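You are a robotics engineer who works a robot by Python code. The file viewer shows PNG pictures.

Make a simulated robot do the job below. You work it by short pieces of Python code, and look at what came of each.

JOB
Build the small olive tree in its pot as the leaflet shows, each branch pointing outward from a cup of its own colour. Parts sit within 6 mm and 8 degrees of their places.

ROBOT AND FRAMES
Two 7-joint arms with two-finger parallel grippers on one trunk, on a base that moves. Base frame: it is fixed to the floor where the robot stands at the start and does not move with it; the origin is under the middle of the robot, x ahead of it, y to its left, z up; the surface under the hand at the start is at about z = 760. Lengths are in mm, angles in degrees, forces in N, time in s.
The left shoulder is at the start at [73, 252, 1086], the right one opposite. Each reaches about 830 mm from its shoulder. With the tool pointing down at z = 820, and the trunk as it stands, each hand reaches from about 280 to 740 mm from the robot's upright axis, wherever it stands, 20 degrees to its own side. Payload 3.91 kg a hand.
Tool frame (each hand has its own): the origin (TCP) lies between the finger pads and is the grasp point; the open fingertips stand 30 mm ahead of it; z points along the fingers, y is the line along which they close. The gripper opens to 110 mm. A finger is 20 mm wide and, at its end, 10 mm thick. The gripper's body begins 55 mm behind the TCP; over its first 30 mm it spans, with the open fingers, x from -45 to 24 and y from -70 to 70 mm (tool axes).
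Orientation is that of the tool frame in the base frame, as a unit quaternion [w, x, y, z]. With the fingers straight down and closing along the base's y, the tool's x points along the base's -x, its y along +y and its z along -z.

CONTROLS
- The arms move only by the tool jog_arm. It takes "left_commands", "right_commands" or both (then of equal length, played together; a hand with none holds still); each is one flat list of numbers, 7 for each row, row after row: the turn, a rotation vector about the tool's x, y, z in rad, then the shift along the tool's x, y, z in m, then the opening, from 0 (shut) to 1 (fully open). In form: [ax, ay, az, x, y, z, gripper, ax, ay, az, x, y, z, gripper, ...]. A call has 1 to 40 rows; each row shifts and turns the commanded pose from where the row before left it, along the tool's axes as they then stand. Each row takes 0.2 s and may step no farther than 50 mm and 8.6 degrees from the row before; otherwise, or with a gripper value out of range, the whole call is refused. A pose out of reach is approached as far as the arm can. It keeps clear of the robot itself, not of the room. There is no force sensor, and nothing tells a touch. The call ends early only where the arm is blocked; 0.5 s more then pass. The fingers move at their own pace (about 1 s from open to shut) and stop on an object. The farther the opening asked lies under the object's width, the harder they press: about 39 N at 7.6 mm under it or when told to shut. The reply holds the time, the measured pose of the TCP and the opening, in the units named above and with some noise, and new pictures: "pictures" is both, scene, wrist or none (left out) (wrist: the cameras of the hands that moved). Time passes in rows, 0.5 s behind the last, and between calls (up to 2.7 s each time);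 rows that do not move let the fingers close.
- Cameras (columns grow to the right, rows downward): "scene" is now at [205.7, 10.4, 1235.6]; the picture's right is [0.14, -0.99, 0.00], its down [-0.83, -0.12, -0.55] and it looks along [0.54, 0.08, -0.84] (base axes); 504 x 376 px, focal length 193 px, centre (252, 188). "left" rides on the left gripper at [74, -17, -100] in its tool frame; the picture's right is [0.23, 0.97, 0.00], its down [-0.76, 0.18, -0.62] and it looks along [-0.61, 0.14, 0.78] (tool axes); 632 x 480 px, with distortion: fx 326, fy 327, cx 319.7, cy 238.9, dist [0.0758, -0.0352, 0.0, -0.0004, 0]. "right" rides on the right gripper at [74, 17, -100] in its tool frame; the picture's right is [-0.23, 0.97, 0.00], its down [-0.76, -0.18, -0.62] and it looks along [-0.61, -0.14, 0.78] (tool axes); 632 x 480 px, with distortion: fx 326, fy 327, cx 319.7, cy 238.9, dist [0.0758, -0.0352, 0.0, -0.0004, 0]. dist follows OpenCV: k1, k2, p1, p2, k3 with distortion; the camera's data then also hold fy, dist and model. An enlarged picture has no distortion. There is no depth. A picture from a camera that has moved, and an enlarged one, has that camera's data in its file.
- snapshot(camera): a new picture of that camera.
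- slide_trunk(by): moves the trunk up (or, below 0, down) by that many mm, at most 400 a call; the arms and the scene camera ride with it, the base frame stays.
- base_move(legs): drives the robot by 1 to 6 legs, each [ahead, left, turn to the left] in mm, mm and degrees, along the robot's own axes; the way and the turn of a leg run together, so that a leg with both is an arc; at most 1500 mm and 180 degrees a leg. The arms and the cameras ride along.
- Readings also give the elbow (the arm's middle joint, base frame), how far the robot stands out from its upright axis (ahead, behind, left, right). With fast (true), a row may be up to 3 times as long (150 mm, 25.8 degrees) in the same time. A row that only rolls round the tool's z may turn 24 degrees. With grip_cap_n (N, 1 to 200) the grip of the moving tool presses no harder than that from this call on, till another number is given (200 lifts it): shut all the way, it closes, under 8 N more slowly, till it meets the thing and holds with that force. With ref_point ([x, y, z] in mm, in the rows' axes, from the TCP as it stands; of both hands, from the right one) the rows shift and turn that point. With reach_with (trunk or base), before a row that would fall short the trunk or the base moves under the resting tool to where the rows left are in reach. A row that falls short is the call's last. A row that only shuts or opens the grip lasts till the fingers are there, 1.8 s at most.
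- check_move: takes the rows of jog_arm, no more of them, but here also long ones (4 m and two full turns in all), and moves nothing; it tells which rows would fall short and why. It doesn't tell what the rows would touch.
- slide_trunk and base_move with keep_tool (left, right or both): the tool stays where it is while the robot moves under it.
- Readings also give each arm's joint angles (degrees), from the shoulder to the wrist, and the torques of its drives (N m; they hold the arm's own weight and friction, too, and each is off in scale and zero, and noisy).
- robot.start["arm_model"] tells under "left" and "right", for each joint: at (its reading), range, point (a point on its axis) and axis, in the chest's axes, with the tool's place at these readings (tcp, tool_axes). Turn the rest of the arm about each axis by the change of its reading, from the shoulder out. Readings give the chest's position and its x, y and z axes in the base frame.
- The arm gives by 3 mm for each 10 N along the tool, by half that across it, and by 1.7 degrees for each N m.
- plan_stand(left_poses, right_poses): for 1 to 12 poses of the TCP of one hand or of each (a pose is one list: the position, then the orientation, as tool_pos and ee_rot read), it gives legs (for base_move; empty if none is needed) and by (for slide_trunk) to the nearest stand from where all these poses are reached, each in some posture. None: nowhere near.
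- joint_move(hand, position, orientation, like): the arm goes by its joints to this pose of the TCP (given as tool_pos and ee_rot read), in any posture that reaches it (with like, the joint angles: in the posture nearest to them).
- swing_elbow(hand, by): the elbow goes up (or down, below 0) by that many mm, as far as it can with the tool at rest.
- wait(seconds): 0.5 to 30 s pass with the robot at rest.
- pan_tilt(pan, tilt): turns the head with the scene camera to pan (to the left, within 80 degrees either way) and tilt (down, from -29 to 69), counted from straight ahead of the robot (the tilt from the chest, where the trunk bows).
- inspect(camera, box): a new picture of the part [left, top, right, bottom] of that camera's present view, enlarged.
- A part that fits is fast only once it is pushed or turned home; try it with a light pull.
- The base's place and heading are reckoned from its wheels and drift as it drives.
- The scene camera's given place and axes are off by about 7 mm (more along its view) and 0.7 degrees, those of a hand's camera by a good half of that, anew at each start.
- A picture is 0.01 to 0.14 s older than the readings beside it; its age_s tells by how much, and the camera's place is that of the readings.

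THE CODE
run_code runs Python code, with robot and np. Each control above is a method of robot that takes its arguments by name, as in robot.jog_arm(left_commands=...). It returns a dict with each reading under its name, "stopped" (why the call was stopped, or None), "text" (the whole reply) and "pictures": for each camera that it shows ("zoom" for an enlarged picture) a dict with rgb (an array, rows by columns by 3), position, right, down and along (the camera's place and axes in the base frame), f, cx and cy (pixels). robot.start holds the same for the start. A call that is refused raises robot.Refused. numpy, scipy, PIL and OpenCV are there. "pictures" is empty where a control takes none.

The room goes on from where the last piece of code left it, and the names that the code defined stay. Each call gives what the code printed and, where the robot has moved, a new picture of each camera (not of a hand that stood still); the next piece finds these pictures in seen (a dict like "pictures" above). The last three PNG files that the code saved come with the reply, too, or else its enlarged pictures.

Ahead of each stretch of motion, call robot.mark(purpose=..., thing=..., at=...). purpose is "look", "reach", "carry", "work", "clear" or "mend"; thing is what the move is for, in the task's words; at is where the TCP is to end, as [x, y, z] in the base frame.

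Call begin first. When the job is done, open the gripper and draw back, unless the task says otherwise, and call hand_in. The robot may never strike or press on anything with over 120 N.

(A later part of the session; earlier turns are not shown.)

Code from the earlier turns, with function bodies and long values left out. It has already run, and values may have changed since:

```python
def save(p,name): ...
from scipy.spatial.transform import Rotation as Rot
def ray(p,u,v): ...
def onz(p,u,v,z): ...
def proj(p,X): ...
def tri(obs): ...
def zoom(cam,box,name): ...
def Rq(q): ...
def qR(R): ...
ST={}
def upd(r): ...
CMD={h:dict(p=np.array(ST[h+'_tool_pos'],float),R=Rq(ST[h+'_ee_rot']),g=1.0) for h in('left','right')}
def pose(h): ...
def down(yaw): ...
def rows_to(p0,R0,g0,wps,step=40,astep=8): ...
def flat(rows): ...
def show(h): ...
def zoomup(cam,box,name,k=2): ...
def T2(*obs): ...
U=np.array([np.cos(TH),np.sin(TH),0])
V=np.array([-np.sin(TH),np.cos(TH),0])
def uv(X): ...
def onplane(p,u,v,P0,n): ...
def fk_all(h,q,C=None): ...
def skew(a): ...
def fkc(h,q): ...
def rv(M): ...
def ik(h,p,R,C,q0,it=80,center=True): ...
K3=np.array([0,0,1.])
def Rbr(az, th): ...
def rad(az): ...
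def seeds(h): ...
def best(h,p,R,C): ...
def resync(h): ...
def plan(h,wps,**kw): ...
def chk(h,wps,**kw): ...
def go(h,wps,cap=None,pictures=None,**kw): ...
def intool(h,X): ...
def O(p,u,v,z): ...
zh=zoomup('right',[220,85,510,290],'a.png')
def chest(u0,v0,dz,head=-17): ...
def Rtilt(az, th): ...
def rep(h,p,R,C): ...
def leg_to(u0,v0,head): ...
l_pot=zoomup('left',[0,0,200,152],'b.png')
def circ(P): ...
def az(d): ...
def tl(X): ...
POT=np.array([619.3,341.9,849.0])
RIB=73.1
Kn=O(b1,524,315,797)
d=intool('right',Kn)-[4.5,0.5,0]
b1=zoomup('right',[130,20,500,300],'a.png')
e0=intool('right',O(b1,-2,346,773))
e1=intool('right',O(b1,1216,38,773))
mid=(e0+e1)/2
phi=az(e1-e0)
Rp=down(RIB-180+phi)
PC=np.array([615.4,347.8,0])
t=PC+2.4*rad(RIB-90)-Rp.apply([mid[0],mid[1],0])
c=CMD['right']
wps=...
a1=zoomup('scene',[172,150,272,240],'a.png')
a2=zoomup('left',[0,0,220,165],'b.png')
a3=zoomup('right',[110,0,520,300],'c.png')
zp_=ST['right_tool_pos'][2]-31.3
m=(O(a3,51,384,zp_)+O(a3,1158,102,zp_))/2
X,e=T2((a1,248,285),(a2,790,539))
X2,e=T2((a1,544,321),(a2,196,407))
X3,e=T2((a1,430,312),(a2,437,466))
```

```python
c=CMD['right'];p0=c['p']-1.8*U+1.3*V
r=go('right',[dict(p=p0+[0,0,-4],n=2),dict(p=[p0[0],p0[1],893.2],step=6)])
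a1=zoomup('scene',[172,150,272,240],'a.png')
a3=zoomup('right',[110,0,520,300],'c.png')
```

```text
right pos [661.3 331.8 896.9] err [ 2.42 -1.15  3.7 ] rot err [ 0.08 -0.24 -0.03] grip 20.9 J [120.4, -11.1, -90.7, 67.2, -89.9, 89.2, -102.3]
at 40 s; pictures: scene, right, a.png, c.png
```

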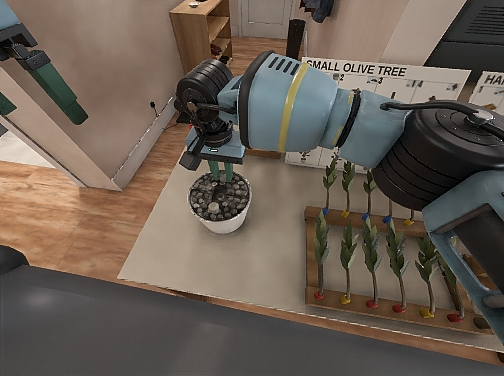

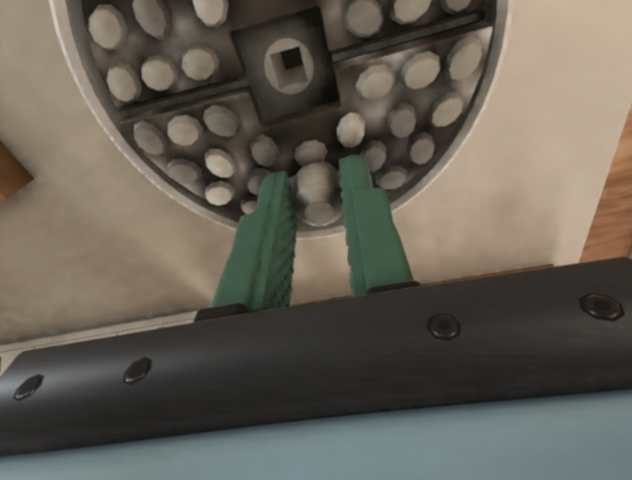

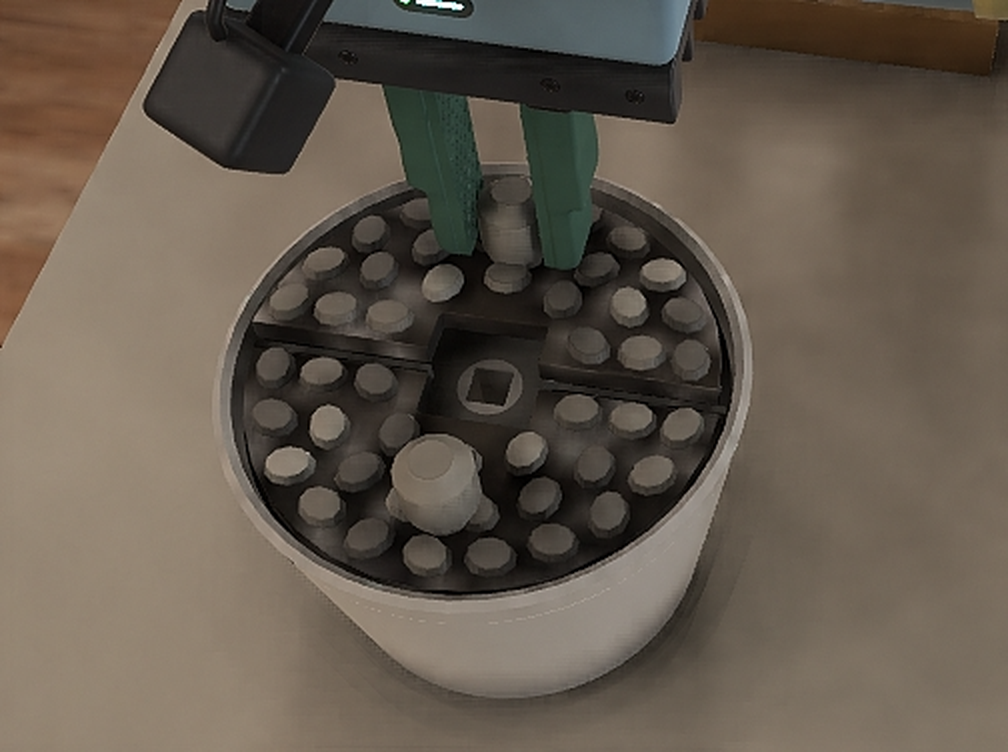

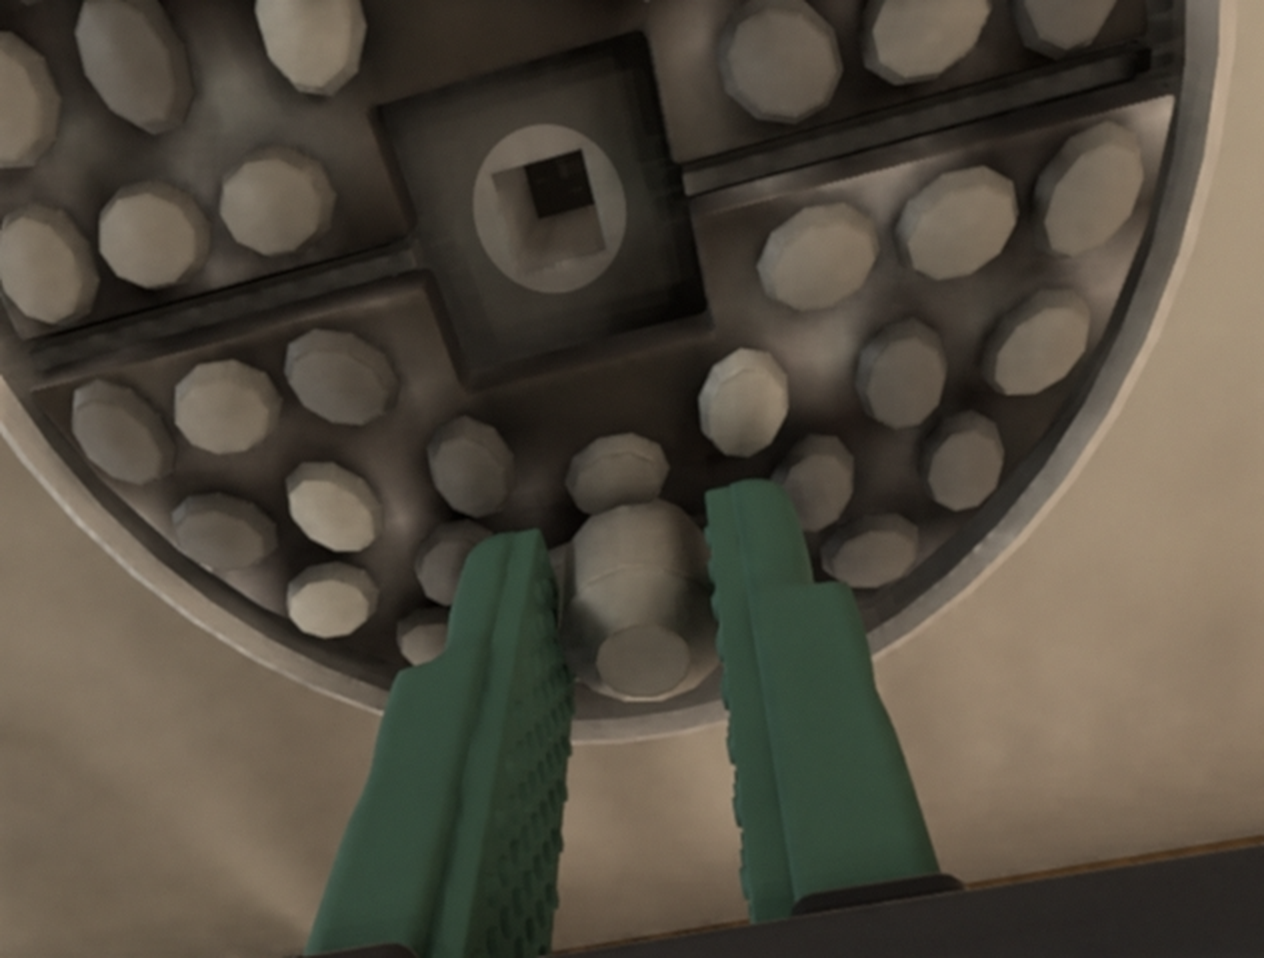

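```python
a2=zoomup('left',[40,20,170,118],'b.png')
print(a3['position'],ST['right_joint torques'])
a4=zoomup('right',[320,0,520,130],'c.png')
```

```text
[594.5 371.2 996.9] [15.05, 0.26, 4.91, -1.22, 0.13, 0.5, 0.03]
at 40 s; pictures: b.png, c.png
```

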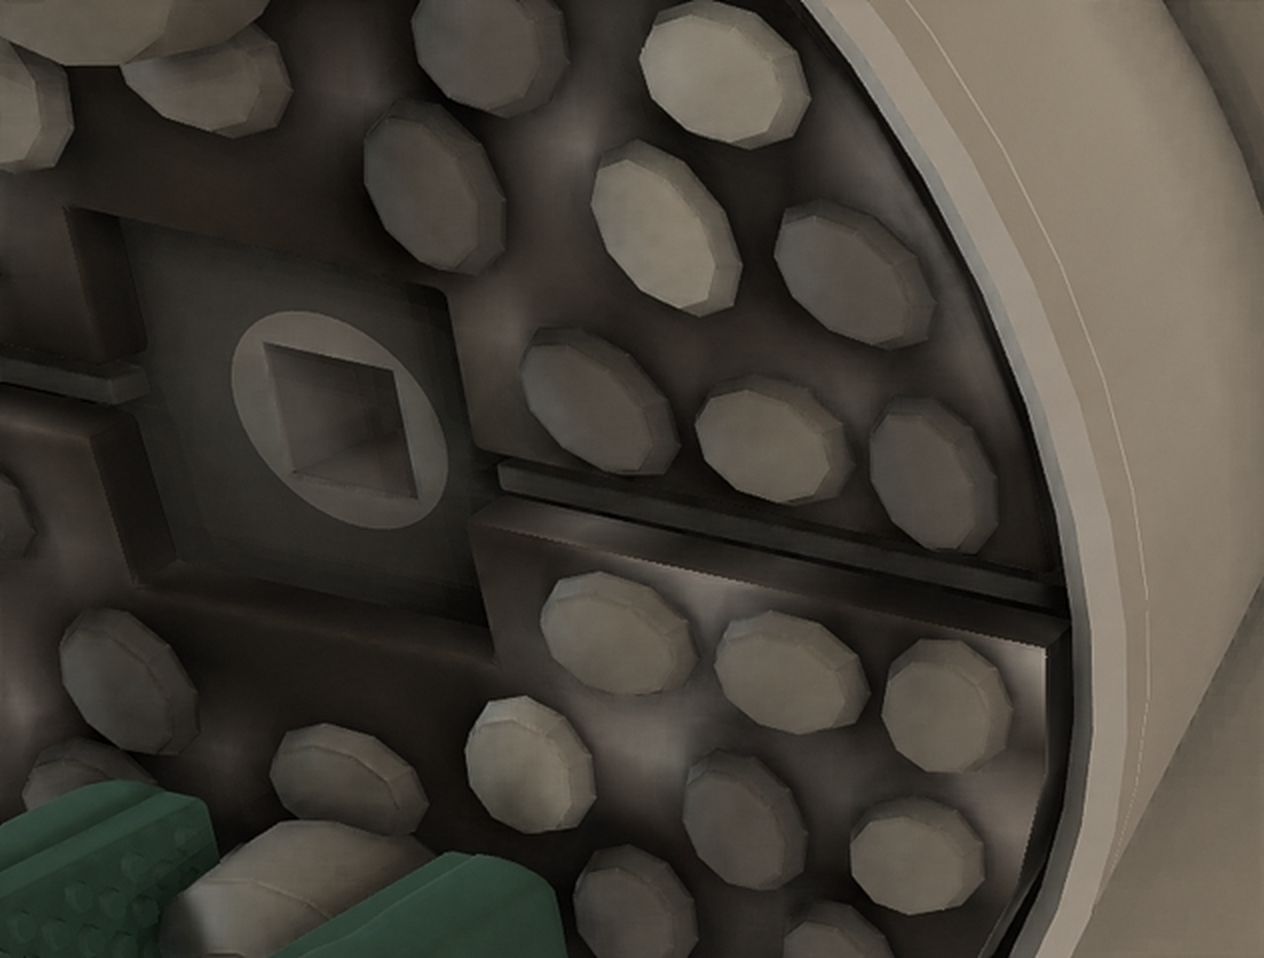

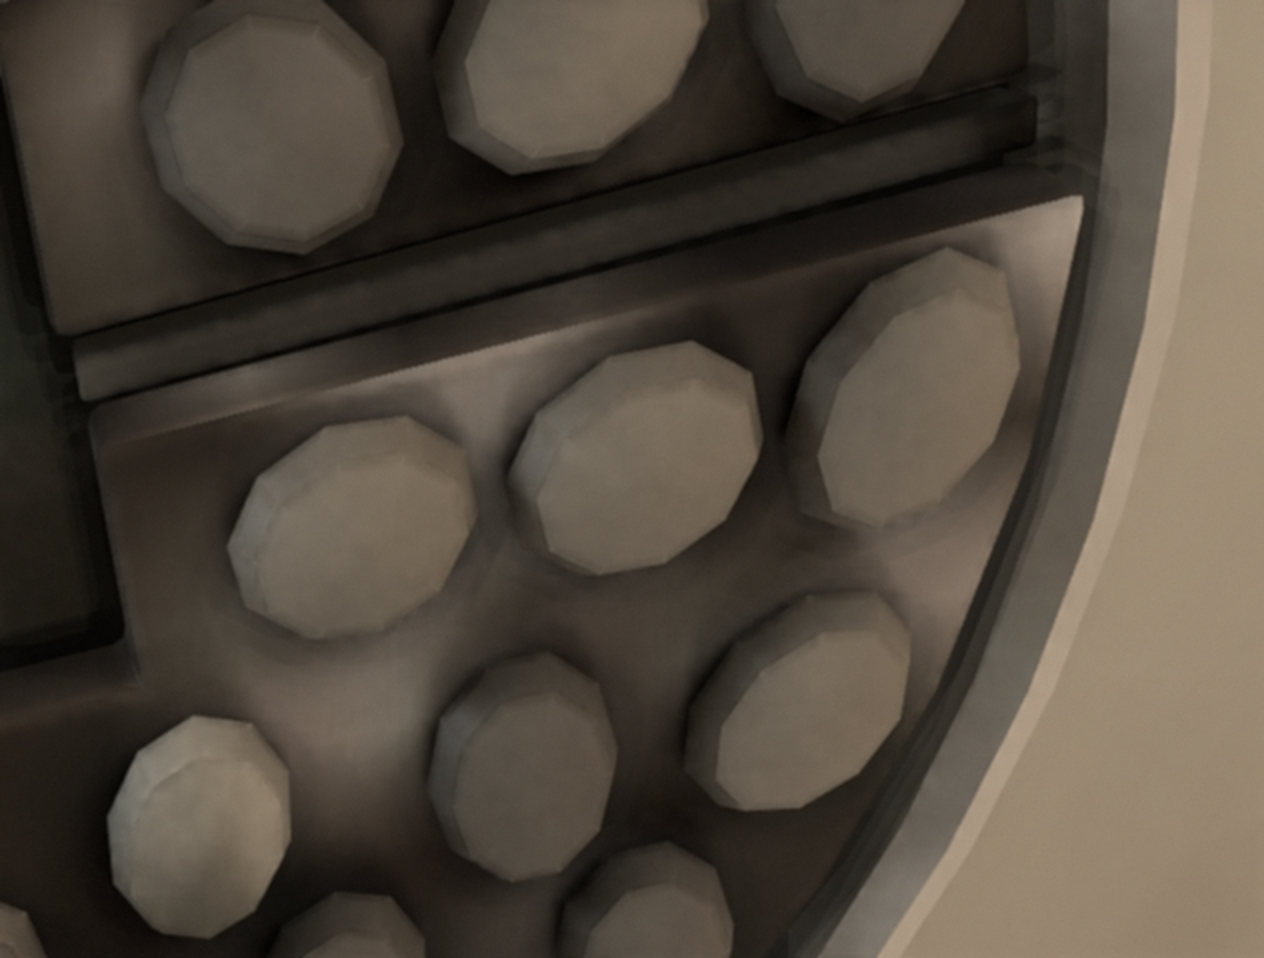

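```python
c=CMD['right']
robot.mark(purpose='mend',thing='second pebble half caught on the rib',at=list(map(float,c['p']+1.3*U)))
r=go('right',[dict(p=c['p']+1.3*U+[0,0,0.5],R=Rot.from_euler('z',0.4,degrees=True)*c['R'],n=2)])
a3=zoomup('right',[110,0,520,300],'c.png');print(a3['position'],ST['right_joint torques'])
a2=zoomup('left',[40,20,170,118],'b.png')
```

```text
right pos [661.4 331.6 896.9] err [ 1.28 -0.97  3.2 ] rot err [ 0.19 -0.26 -0.2 ] grip 20.8 J [120.4, -11.0, -90.7, 67.2, -89.8, 89.1, -102.6]
[594.8 369.7 998. ] [15.41, 1.62, 5.63, -0.72, -0.24, 0.31, 0.06]
at 41 s; pictures: scene, c.png, b.png
```

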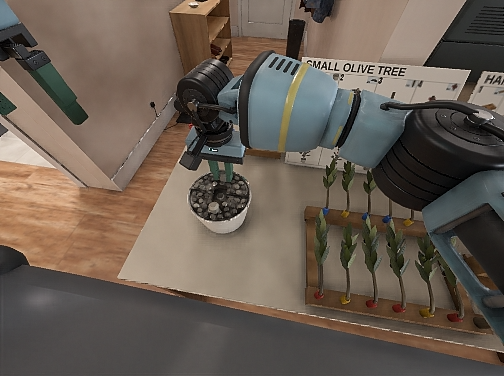

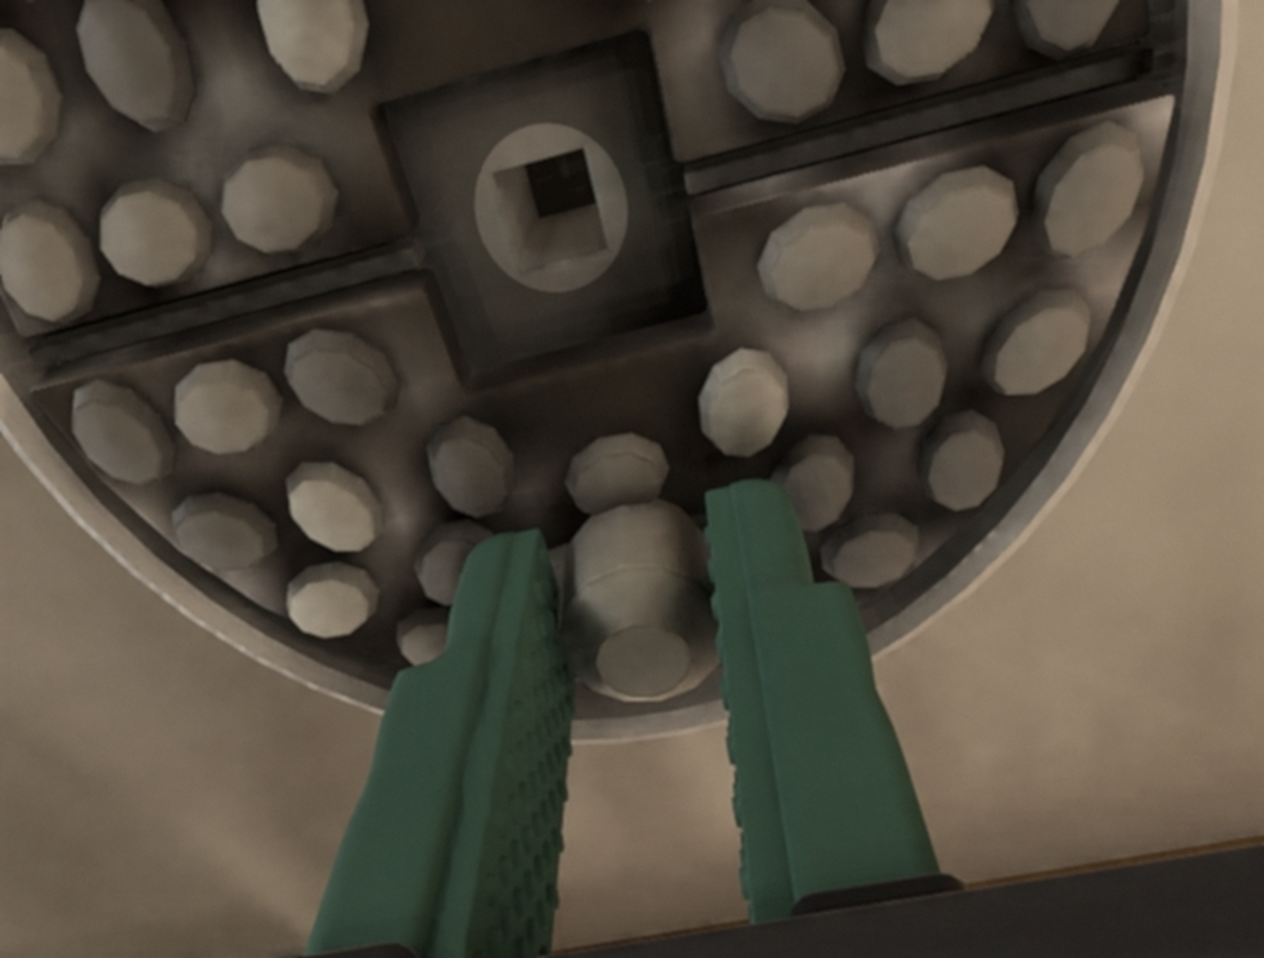

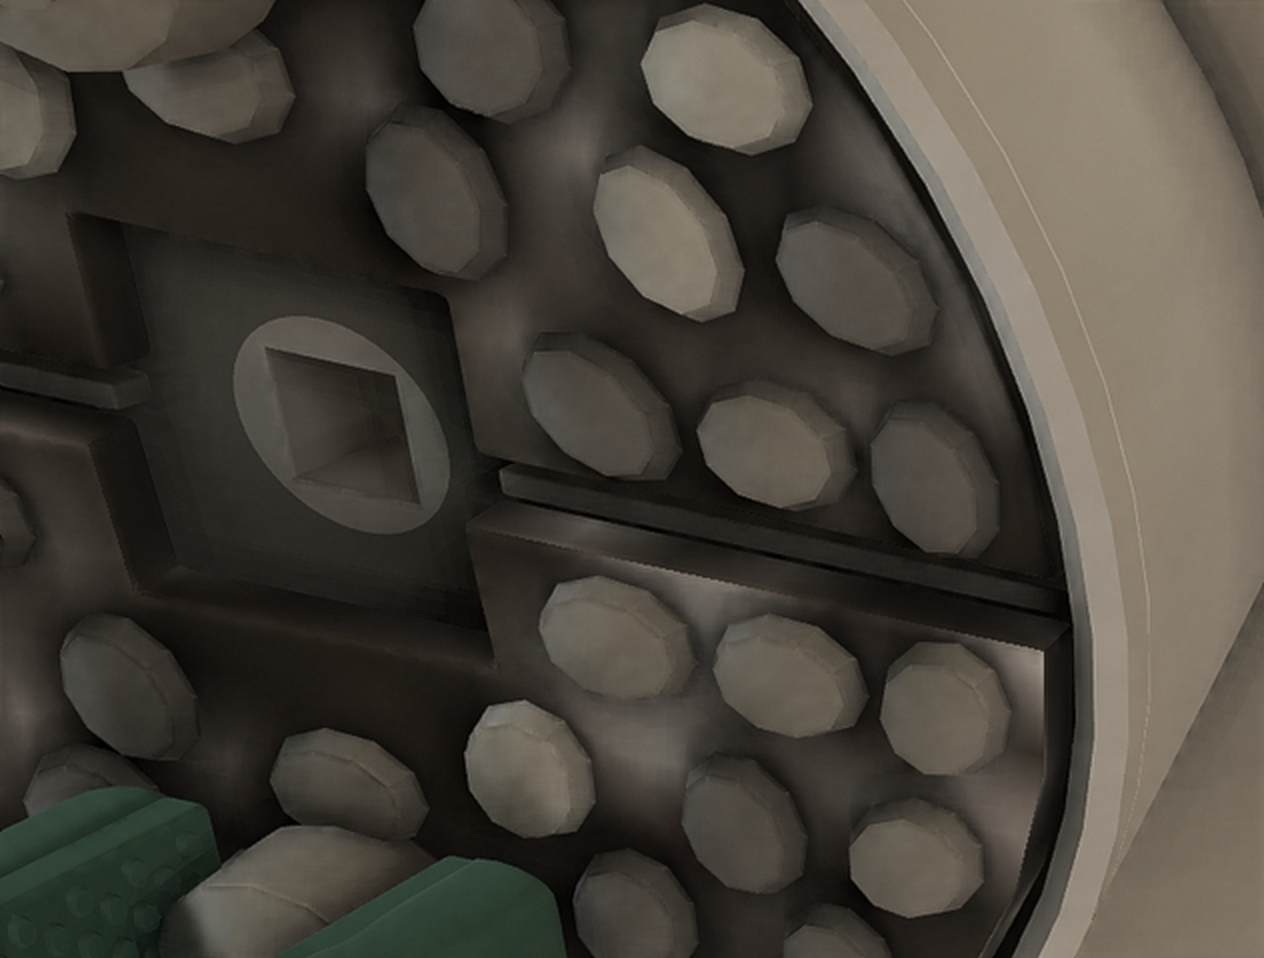

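```python
c=CMD['right'];p0=c['p']+1.4*U
r=go('right',[dict(p=c['p']+[0,0,4.5]),dict(p=p0+[0,0,4.5]),dict(p=p0+[0,0,4.5]),dict(p=[p0[0],p0[1],893.0],step=2.5)])
a3=zoomup('right',[110,0,520,300],'c.png');print(a3['position'],ST['right_joint torques'])
a2=zoomup('left',[40,20,170,118],'b.png')
```

```text
right pos [661.5 331.7 896.1] err [ 0.04 -0.46  3.1 ] rot err [-0.08 -0.57 -0.09] grip 20.8 J [120.5, -11.1, -90.9, 67.1, -90.1, 89.1, -102.7]
[594.9 369.8 998.2] [14.64, -0.57, 5.58, -1.07, -0.16, -0.66, 0.2]
at 42 s; pictures: scene, c.png, b.png
```

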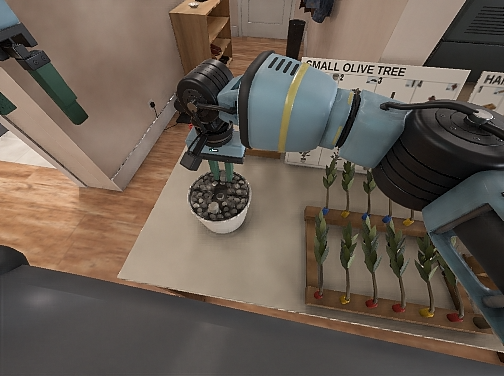

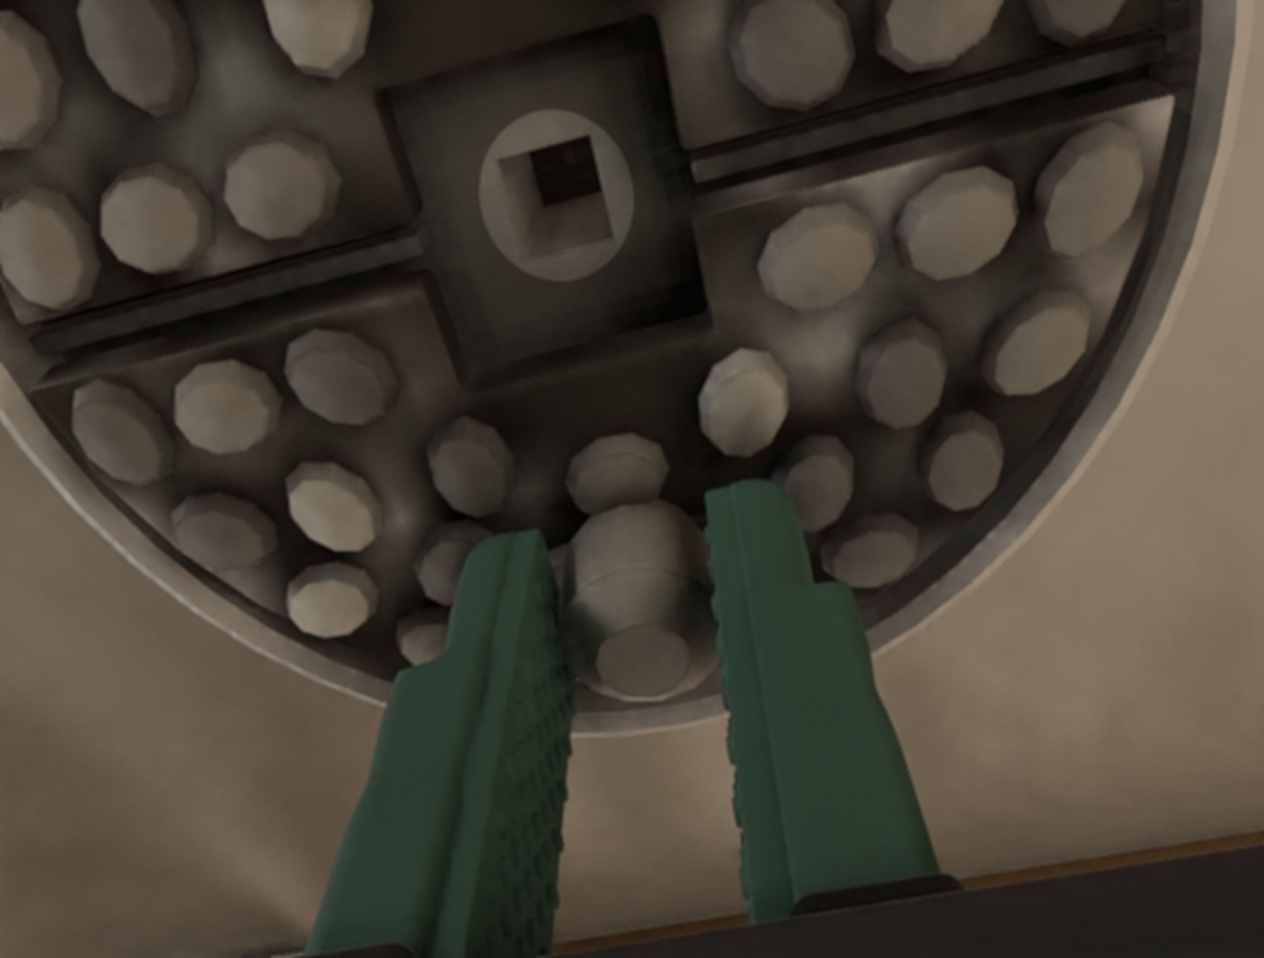

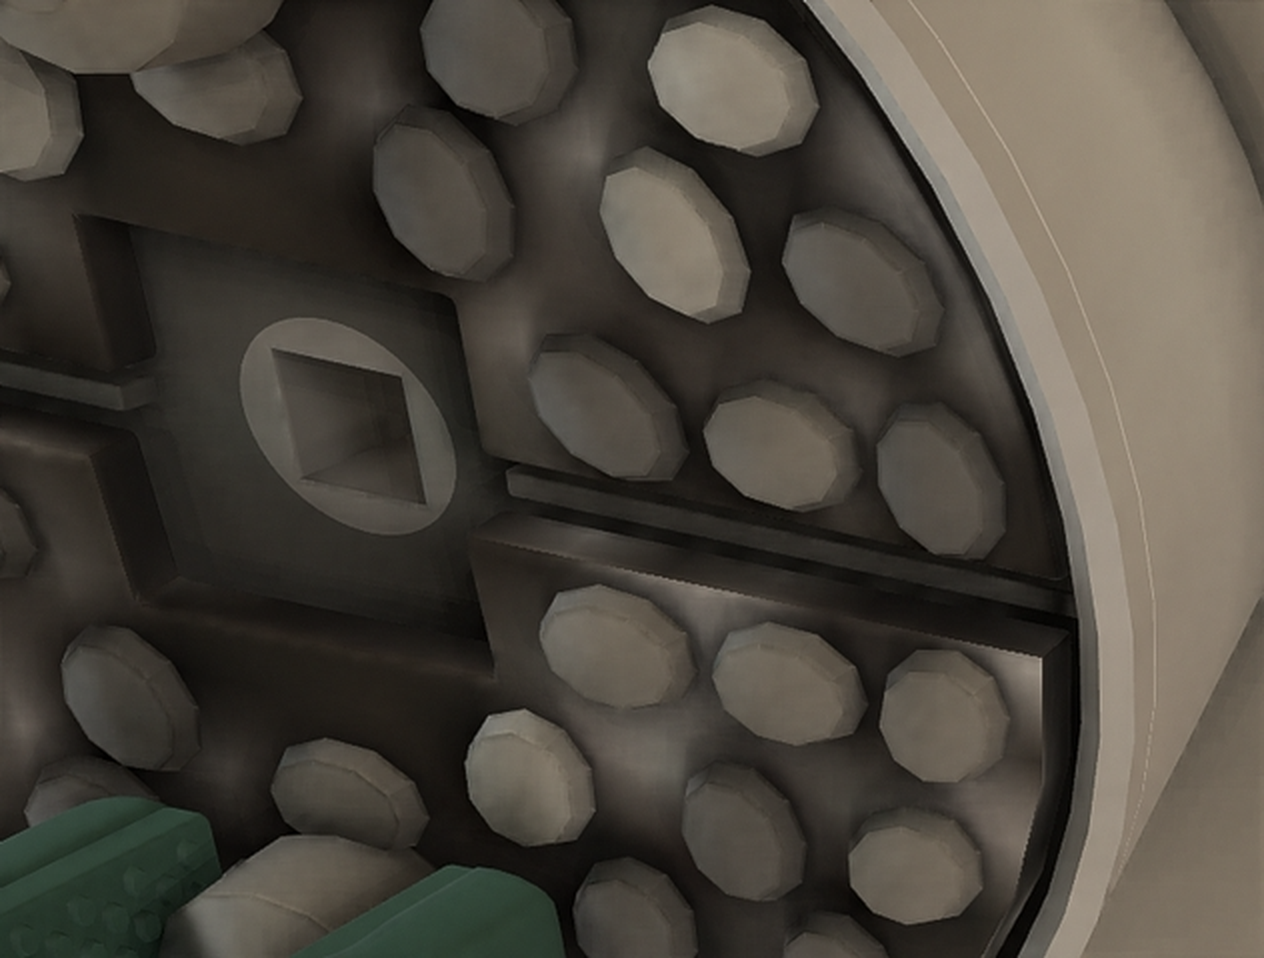

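```python
c=CMD['right']
robot.mark(purpose='clear',thing='second pebble half',at=list(map(float,c['p']+[0,0,2])))
r=go('right',[dict(p=c['p']+[0,0,2]),dict(g=.34)])
a3=zoomup('right',[110,0,520,300],'c.png');print(a3['position'],ST['right_joint torques'])
a2=zoomup('left',[40,20,170,118],'b.png')
```

```text
right pos [662.3 333.  895.3] err [0.84 0.84 0.3 ] rot err [-0.15 -0.21 -0.2 ] grip 37.8 J [120.3, -11.3, -91.0, 66.8, -89.9, 89.2, -102.9]
[594.5 371.5 995.5] [18.31, 1.03, 7.95, -1.48, 0.06, 0.1, 0.14]
at 43 s; pictures: scene, right, c.png, b.png
```

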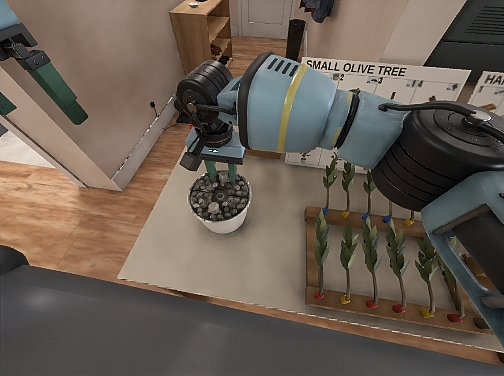

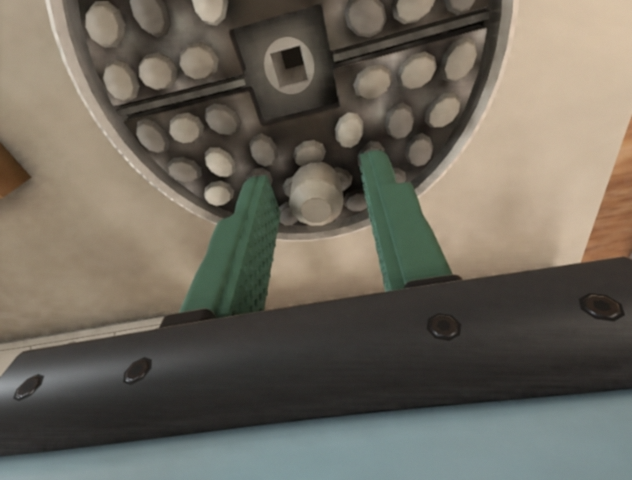

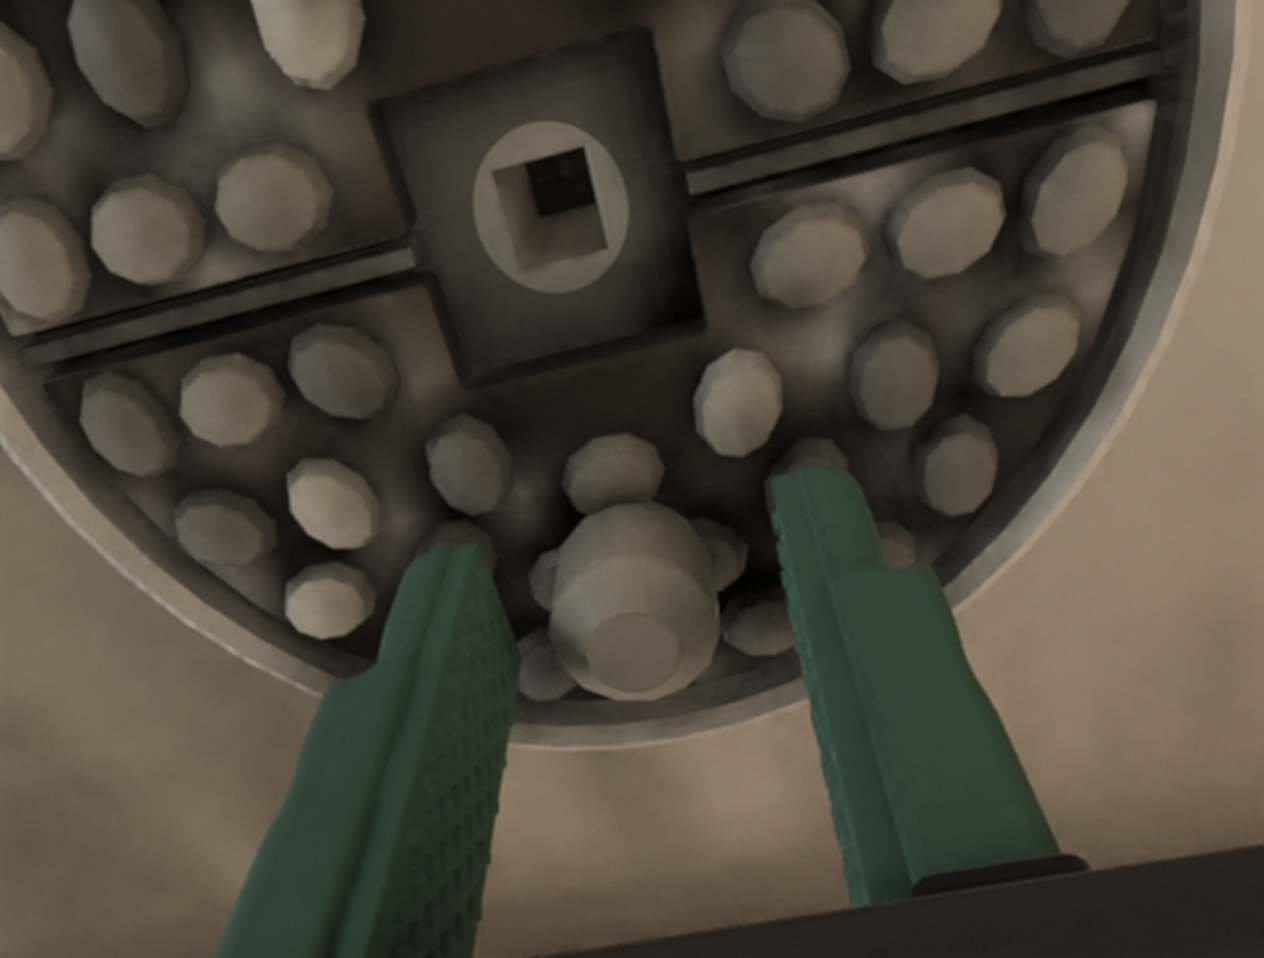

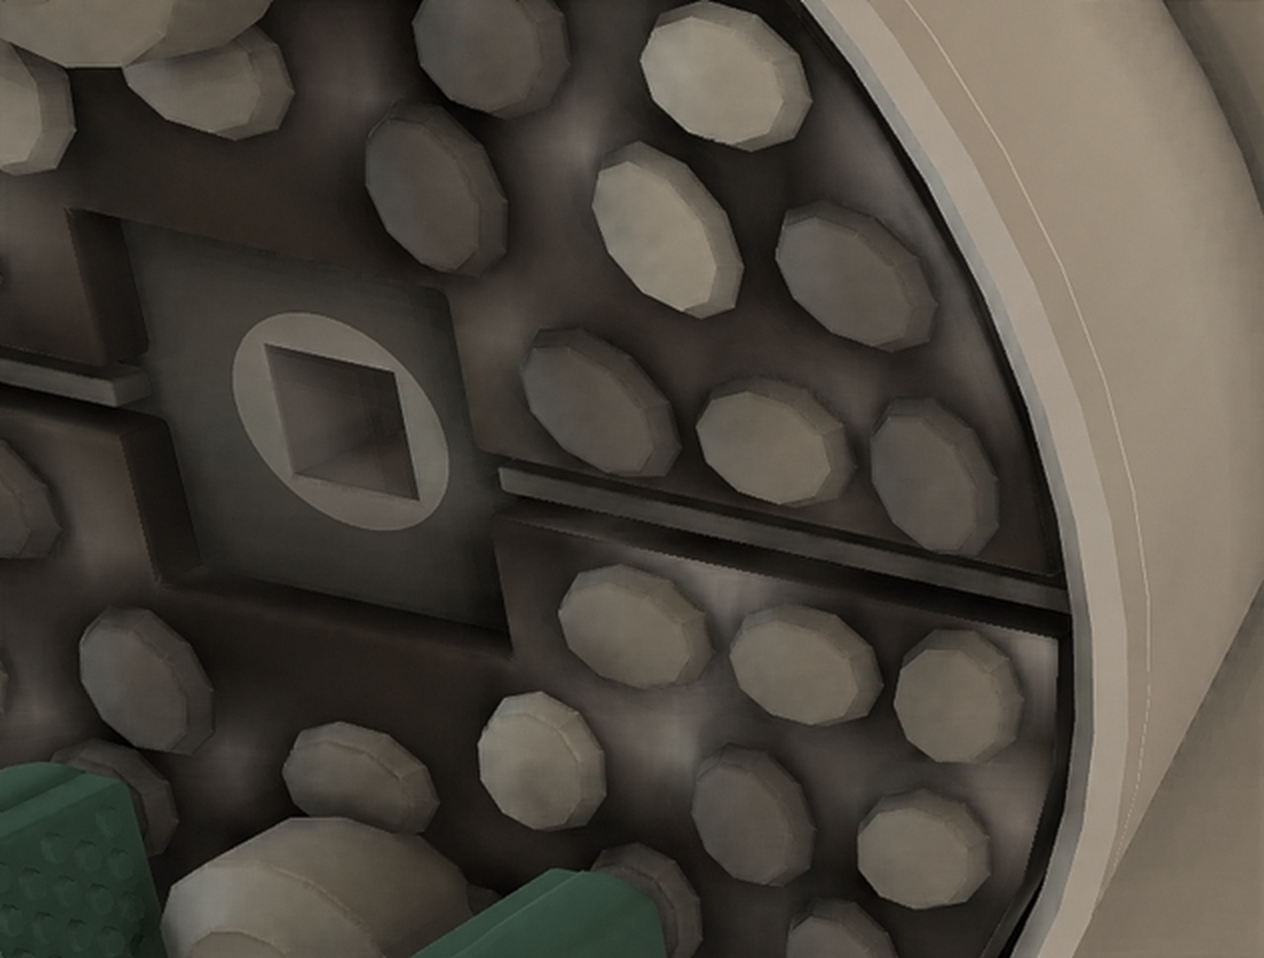

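```python
def W(u,v,z): return u*U+v*V+K3*z
def go2(wl,wr,check=False,**kw):
    rl,pl,Rl,gl=plan('left',wl,**kw);rr,pr,Rr,gr=plan('right',wr,**kw)
    n=max(len(rl),len(rr));rl+=[[0]*6+[gl]]*(n-len(rl));rr+=[[0]*6+[gr]]*(n-len(rr))
    if check: print(n,robot.check_move(left_commands=flat(rl),right_commands=flat(rr))['text']);return
    r=upd(robot.jog_arm(left_commands=flat(rl),right_commands=flat(rr)))
    CMD['left'].update(p=pl,R=Rl,g=gl);CMD['right'].update(p=pr,R=Rr,g=gr)
    if r['stopped']: print('STOPPED',r['stopped']);print(r['text'])
    show('left');show('right');return r
c=CMD['right']
RV=Rtilt(73,42)
wr=[dict(p=c['p']+[0,0,25],step=13),dict(p=c['p']+[0,-10,80],step=30),dict(p=W(492,290,1125),R=RV,g=1)]
RS=Rtilt(-17,30)
SEC=dict(red=W(759.3,651.6,858.4),blue=W(759.3,571.1,858.4),plain=W(759.3,490.6,858.4),yellow=W(759.3,410.1,858.4))
def secgrip(top): return top-11*U+K3*10.1
hv=secgrip(SEC['plain'])-RS.apply([0,0,62])
wl=[dict(n=9),dict(p=hv+[-15,25,50],R=RS,g=.45),dict(p=hv,step=20)]
go2(wl,wr,check=True)
def sim(h,wps,q=None,C=None,**kw):
    # rough joint path along the rows, with the arm's points
    c=CMD[h];rows=plan(h,wps,**kw)[0];p=c['p'].copy();R=c['R'];q=np.array(ST[h+'_joint angles'] if q is None else q);out=[]
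    if C is None: C=(np.array(ST['chest position']),np.array(ST['chest axes']).T)
    for r_ in rows:
        p=p+R.apply(np.array(r_[3:6])*1000);R=R*Rot.from_rotvec(r_[:3])
        q,e,m,pts=ik(h,p,R,C,q,it=12,center=False);out.append((q,e,m,pts,p.copy(),R))
    return out
for h,w in(('left',wl),('right',wr)):
    o=sim(h,w);print(h,o[-1][0],o[-1][1],min(x[2] for x in o),uv(o[-1][3][3]),uv(o[-1][3][5]))
```

```text
21 left hand would fall short: row 18, 19, 20, 21 (row 18: joint 2 at its end (1 is at the shoulder); short by 30.0 mm and 3.0 degrees; the last pose is in reach with the trunk moved by -150.0 mm; with reach_with the robot looks for a place from which the rows are in reach)
right hand would fall short: row 16, 17 (row 16: joint 7 at its end (1 is at the shoulder); short by 20.0 mm and 8.0 degrees; another posture of the arm reaches the last pose; with reach_with the robot looks for a place from which the rows are in reach)
left [-54.99 147.    82.32  85.19  67.31 -70.81  66.16] 90.692616807377 0.0 [ 420.51  784.28 1111.06] [ 631.12  559.93 1087.45]
right [ 101.45   24.67  -29.11  110.74  -80.64  103.39 -172.  ] 87.35406085912285 0.0 [ 417.48   -1.59 1015.92] [ 491.7   162.93 1266.27]
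at 43 s; pictures: scene
```

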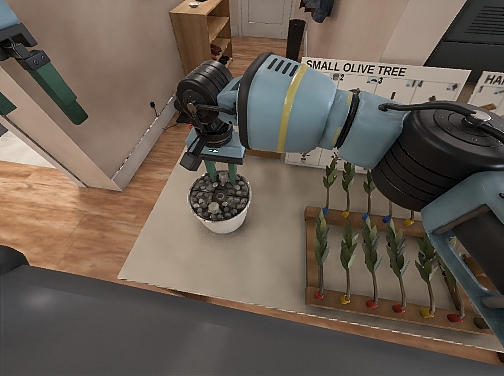

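```python
TC=W(492.3,508,0)
def ikb(h,p,R,C,sg):
    out=[]
    for j in(-100,100):
        s=[110,30,-85,105,-85*sg,88*sg,j]
        o=ik(h,p,R,C,s,it=60)
        if o[1]<2 and o[0][5]*sg>0: out.append(o)
    out.sort(key=lambda x:-x[2]);return out
def rp(o): return (f'{o[0][2]:3.0f} {np.round(o[0][0]).astype(int)}' if o else 'none')
for (u0,v0,dz) in [(45,110,60),(45,110,140)]:
    C=chest(u0,v0,dz);print('stand',u0,v0,dz)
    for u,v,th in((346,262,22),(346,-4,22),(346,49,0),(551,238,0),(551,-28,0)):
        R=Rbr(-17,th);p=W(u,v,822)-R.apply([0,0,22]);print('rack',u,v,rp(ikb('left',p,R,C,1)),'|',rp(ikb('left',p,R,C,-1)))
    for nm,zc,th,azs in(('red',964,22,(0,90,180,270)),('yel',1034,0,(45,135,225,315)),('blue',1104,0,(0,90,180,270))):
        for a in azs:
            R=Rbr(a-17,th);p=TC+54*rad(a-17)+K3*(zc+33)-R.apply([0,0,22])
            print(nm,a,rp(ikb('left',p,R,C,1)),'|',rp(ikb('left',p,R,C,-1)))
```

```text
stand 45 110 60
rack 346 262  22 [ 103   41 -101  122  -87   82   80] |  22 [ 100   41  -98  122   92  -85 -100]
rack 346 -4  18 [101  -5 -98  87 -82  82  91] |  18 [ 99  -5 -95  87  95 -84 -88]
rack 346 49  25 [ 103    2 -101  111 -106   84  111] |  25 [ 104    2 -101  111   74  -83  -69]
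rack 551 238  36 [ 106   30  -97   94 -100   79   66] |  34 [ 104   30  -93   94   78  -81 -115]
rack 551 -28   7 [ 103  -16  -93   50 -101   83   67] |   7 [ 101  -16  -90   50   77  -84 -113]
red 0  13 [ 138   48 -121   75  -64  102   22] |  11 [ 136   49 -116   75  113 -104 -157]
red 90  22 [108  80 -73  94 -70  93 106] |  22 [105  80 -71  94 110 -93 -74]
red 180   8 [ 102   93  -68  136  -99   79 -136] |   8 [102  93 -68 136  81 -79  44]
red 270  16 [ 142   54 -115  116  -90   99  -33] |  15 [ 141   54 -114  116   90 -100  147]
yel 45  14 [ 141   67 -101   93  -80  101   72] |  14 [ 140   67 -100   93  100 -101 -108]
yel 135   4 [ 145   78 -100  110  -78  105  168] |   9 [ 141   78  -96  110  101 -106  -12]
yel 225  13 [140  71 -96 116 -75 102 -88] |  13 [ 140   71  -95  116  105 -102   92]
yel 315  16 [ 140   61 -100  100  -77   99   -6] | none
blue 0  11 [ 152   57 -108   87  -72  104   29] |  10 [ 151   57 -106   87  108 -105 -151]
blue 90   6 [ 156   69 -107   94  -74  109  116] |   6 [ 155   69 -106   94  106 -109  -64]
blue 180   3 [ 153   73  -98  110  -69  112 -139] |   3 [ 153   73  -98  110  111 -112   41]
blue 270  10 [ 152   60 -102  103  -68  105  -46] |  10 [ 152   60 -102  103  112 -105  134]
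stand 45 110 140
rack 346 262  34 [  87   37 -101  110  -95   79   73] |  34 [  85   38  -99  110   84  -81 -107]
rack 346 -4  16 [ 85  -7 -99  74 -91  81  82] |  16 [ 83  -7 -96  74  86 -84 -99]
rack 346 49  26 [  85    3 -102  100 -117   82  102] |  26 [  86    3 -103  100   63  -82  -78]
rack 551 238  42 [  92   25  -98   81 -105   73   60] |  40 [  89   25  -94   81   73  -75 -121]
rack 551 -28 none | none
red 0  18 [ 119   46 -113   68  -70   97   19] |  12 [ 114   47 -105   68  105 -100 -160]
red 90  33 [ 95  76 -78  89 -72  82 100] |  32 [ 92  76 -75  89 107 -83 -79]
red 180  12 [  91   89  -80  132 -112   68 -133] |  12 [ 91  89 -80 132  68 -68  47]
red 270  21 [ 122   52 -112  111 -100   94  -32] |  19 [ 119   53 -109  111   79  -96  148]
yel 45  21 [118  66 -93  92 -87  94  71] |  20 [ 116   66  -91   92   93  -95 -109]
yel 135   5 [116  78 -89 110 -87  96 167] |  18 [111  78 -83 110  93 -97 -13]
yel 225  20 [117  71 -90 116 -85  95 -90] |  20 [116  71 -88 116  95 -95  90]
yel 315  23 [120  60 -95  98 -85  92  -7] | none
blue 0  18 [ 133   59 -103   89  -79   97   29] |  17 [ 131   59  -99   89  100  -98 -150]
blue 90  14 [ 135   71 -101   97  -81  101  116] |  14 [ 133   71 -100   97   99 -101  -64]
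blue 180  13 [ 133   75  -96  113  -78  102 -140] |  13 [ 133   75  -96  113  102 -102   40]
blue 270  18 [ 134   62 -100  105  -77   97  -47] |  17 [133  62 -99 105 103 -98 133]
at 43 s; pictures: none, as the robot has not moved
```

```python
def Rzx(z,x):
    z=np.array(z,float);z/=np.linalg.norm(z);x=np.array(x,float);x-=z*(x@z);x/=np.linalg.norm(x)
    return Rot.from_matrix(np.c_[x,np.cross(z,x),z])
RV=Rzx(rad(105-17)*np.cos(np.radians(12))-K3*np.sin(np.radians(12)),rad(195-17))
camV=W(492,170,1110);pV=camV-RV.apply([74,17,-100]);print(uv(pV))
c=CMD['right']
wr=[dict(p=c['p']+[0,0,25],step=13),dict(p=c['p']+[0,-8,75],step=30),dict(p=pV,R=RV,g=1)]
chk('right',wr)
o=sim('right',wr);print(o[-1][0],o[-1][1],min(x[2] for x in o));print([np.round(uv(x[3][3])) for x in o[::3]],[np.round(uv(x[3][5])) for x in o[::3]])
C=(np.array(ST['chest position']),np.array(ST['chest axes']).T)
pL=hv+[-30,40,70]
o=ikb('left',pL,RS,C,1);print(rp(o));qL=o[0][0]
q0=np.array(ST['left_joint angles'])
for s in np.linspace(0,1,9):
    t,R,pts,_=fk_all('left',q0+(qL-q0)*s);print(np.round(uv(t)),np.round(uv(pts[3])),np.round(uv(pts[5])))
```

```text
[ 539.08  280.22 1072.58]
14 rows: every row is in reach
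[  91.38   38.66  -43.49   96.91  -46.3    72.1  -145.13] 2.2862430747524765e-13 11.831853971364634
[array([ 440.,  217., 1096.]), array([ 439.,  212., 1130.]), array([ 449.,   81., 1097.]), array([ 419.,  -11., 1045.]), array([378., -60., 993.])] [array([ 535.,  511., 1098.]), array([ 538.,  503., 1160.]), array([ 551.,  362., 1175.]), array([ 566.,  234., 1161.]), array([ 582.,  129., 1127.])]
 34 [ 128   33  -89   95 -110   81 -115]
[ 451.  735. 1104.] [ 192.  902. 1275.] [ 451.  735. 1294.]
[ 542.  839. 1118.] [ 152.  938. 1221.] [ 434.  824. 1274.]
[ 600.  911. 1147.] [ 141.  959. 1156.] [ 431.  881. 1228.]
[ 640.  906. 1171.] [ 160.  963. 1093.] [ 451.  897. 1173.]
[ 666.  814. 1177.] [ 205.  952. 1046.] [ 491.  869. 1129.]
[ 664.  668. 1150.] [ 267.  926. 1025.] [ 537.  803. 1109.]
[ 640.  538. 1078.] [ 331.  887. 1034.] [ 573.  713. 1114.]
[636. 490. 997.] [ 386.  838. 1072.] [ 588.  613. 1134.]
[677. 520. 992.] [ 420.  782. 1131.] [ 582.  520. 1157.]
at 43 s; pictures: scene
```

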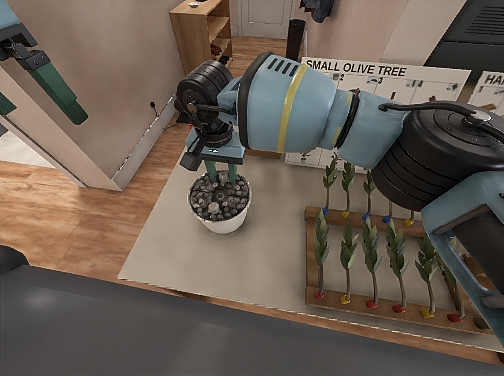

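```python
RV=Rzx(rad(105-17)*np.cos(np.radians(22))-K3*np.sin(np.radians(22)),rad(195-17))
camV=W(492,185,1185);pV=camV-RV.apply([74,17,-100]);print(uv(pV))
wr=[dict(p=c['p']+[0,0,25],step=13),dict(p=c['p']+[0,-8,85],step=30),dict(p=pV,R=RV,g=1)]
chk('right',wr)
o=sim('right',wr);print(o[-1][0],uv(o[-1][3][3]),uv(np.array(ST['right_elbow'])))
if uv(o[-1][3][3])[2]>1025:
    robot.mark(purpose='clear',thing='pebble halves in the pot',at=list(map(float,pV)))
    r=go('right',wr);print(uv(np.array(ST['right_elbow'])))
```

```text
[ 541.13  287.56 1131.78]
14 rows: every row is in reach
[ 104.15   35.75  -45.28   93.84  -50.8    78.55 -134.54] [ 393.77  -52.85 1032.55] [ 441.23  218.03 1087.2 ]
right pos [ 603.1  116.1 1131.6] err [ 1.54 -0.68 -0.18] rot err [ 0.08 -0.12  0.13] grip 109.8 J [104.5, 35.2, -44.9, 92.9, -51.0, 79.3, -134.9]
[ 396.64  -50.65 1028.6 ]
at 46 s; pictures: scene, right
```

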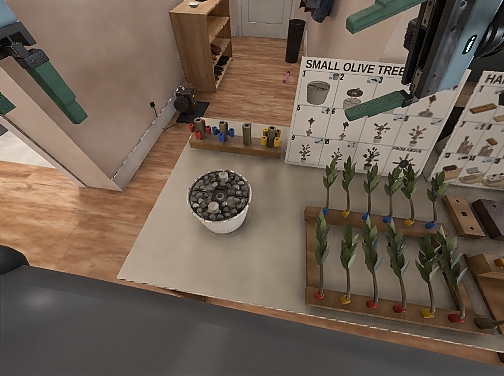

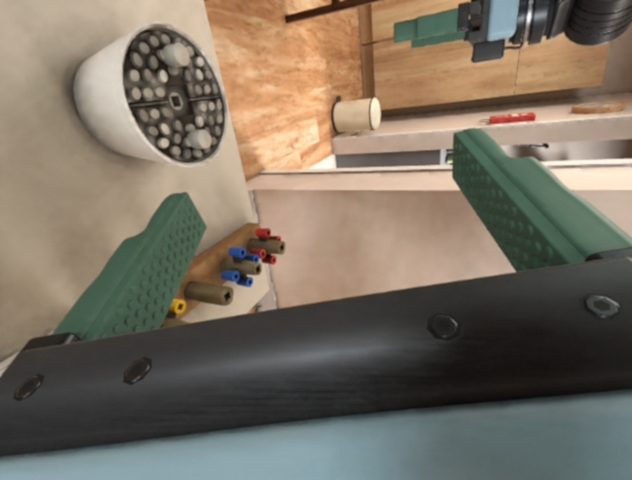

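```python
r_pot=zoomup('right',[110,15,260,175],'a.png')
s_pot2=zoomup('scene',[177,163,261,237],'b.png')
pL=hv-RS.apply([0,0,35])+30*V
qL=ikb('left',pL,RS,C,1)[0][0];print(qL,uv(pL))
robot.mark(purpose='reach',thing='plain trunk section',at=list(map(float,secgrip(SEC['plain']))))
try:
    r=upd(robot.joint_move(hand='left',position=list(map(float,pL)),orientation=qR(RS),like=list(map(float,qL))));print(r['text'])
    CMD['left'].update(p=pL,R=RS);show('left')
except robot.Refused as e: print('refused',e)
```

```text
[ 123.83   30.77  -90.49   90.38 -113.55   76.73 -116.88] [699.8 520.6 952.5]
t: 52.7
left_tool_pos: [821.1, 294.4, 952.5]
left_ee_rot: [0.256, 0.143, 0.955, -0.039]
left_grip_width: 110.1
left_joint angles: [123.6, 30.8, -90.3, 90.2, -113.6, 76.7, -117.0]
left_joint torques: [19.81, -0.1, 7.05, -0.22, -0.41, -0.28, 0.01]
left_elbow: [632.7, 614.0, 1105.5]
right_tool_pos: [603.1, 116.2, 1131.2]
right_ee_rot: [0.009, 0.013, 0.829, 0.559]
right_grip_width: 109.8
right_joint angles: [104.8, 35.6, -46.1, 92.9, -50.4, 78.7, -135.4]
right_joint torques: [18.17, 1.61, 7.64, 0.62, 0.61, -0.57, 0.21]
right_elbow: [359.4, -164.7, 1034.6]
trunk travel left (down, up): [-355.0, 160.0]
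robot x, y, heading: [154.8, 350.0, -17.6]
stands out: [675.0, 305.0, 462.0, 510.0]
chest position: [209.7, 333.6, 1099.5]
chest axes: [[0.822, -0.2612, -0.506], [0.3029, 0.953, 0.0001], [0.4822, -0.1533, 0.8625]]
head pan, tilt: [10.1, 55.0]
left pos [821.1 294.4 952.5] err [-0.33  1.15 -0.  ] rot err [-0.08 -0.   -0.05] grip 110.1 J [123.6, 30.8, -90.3, 90.2, -113.6, 76.7, -117.0]
at 53 s; pictures: scene, left, a.png, b.png
```

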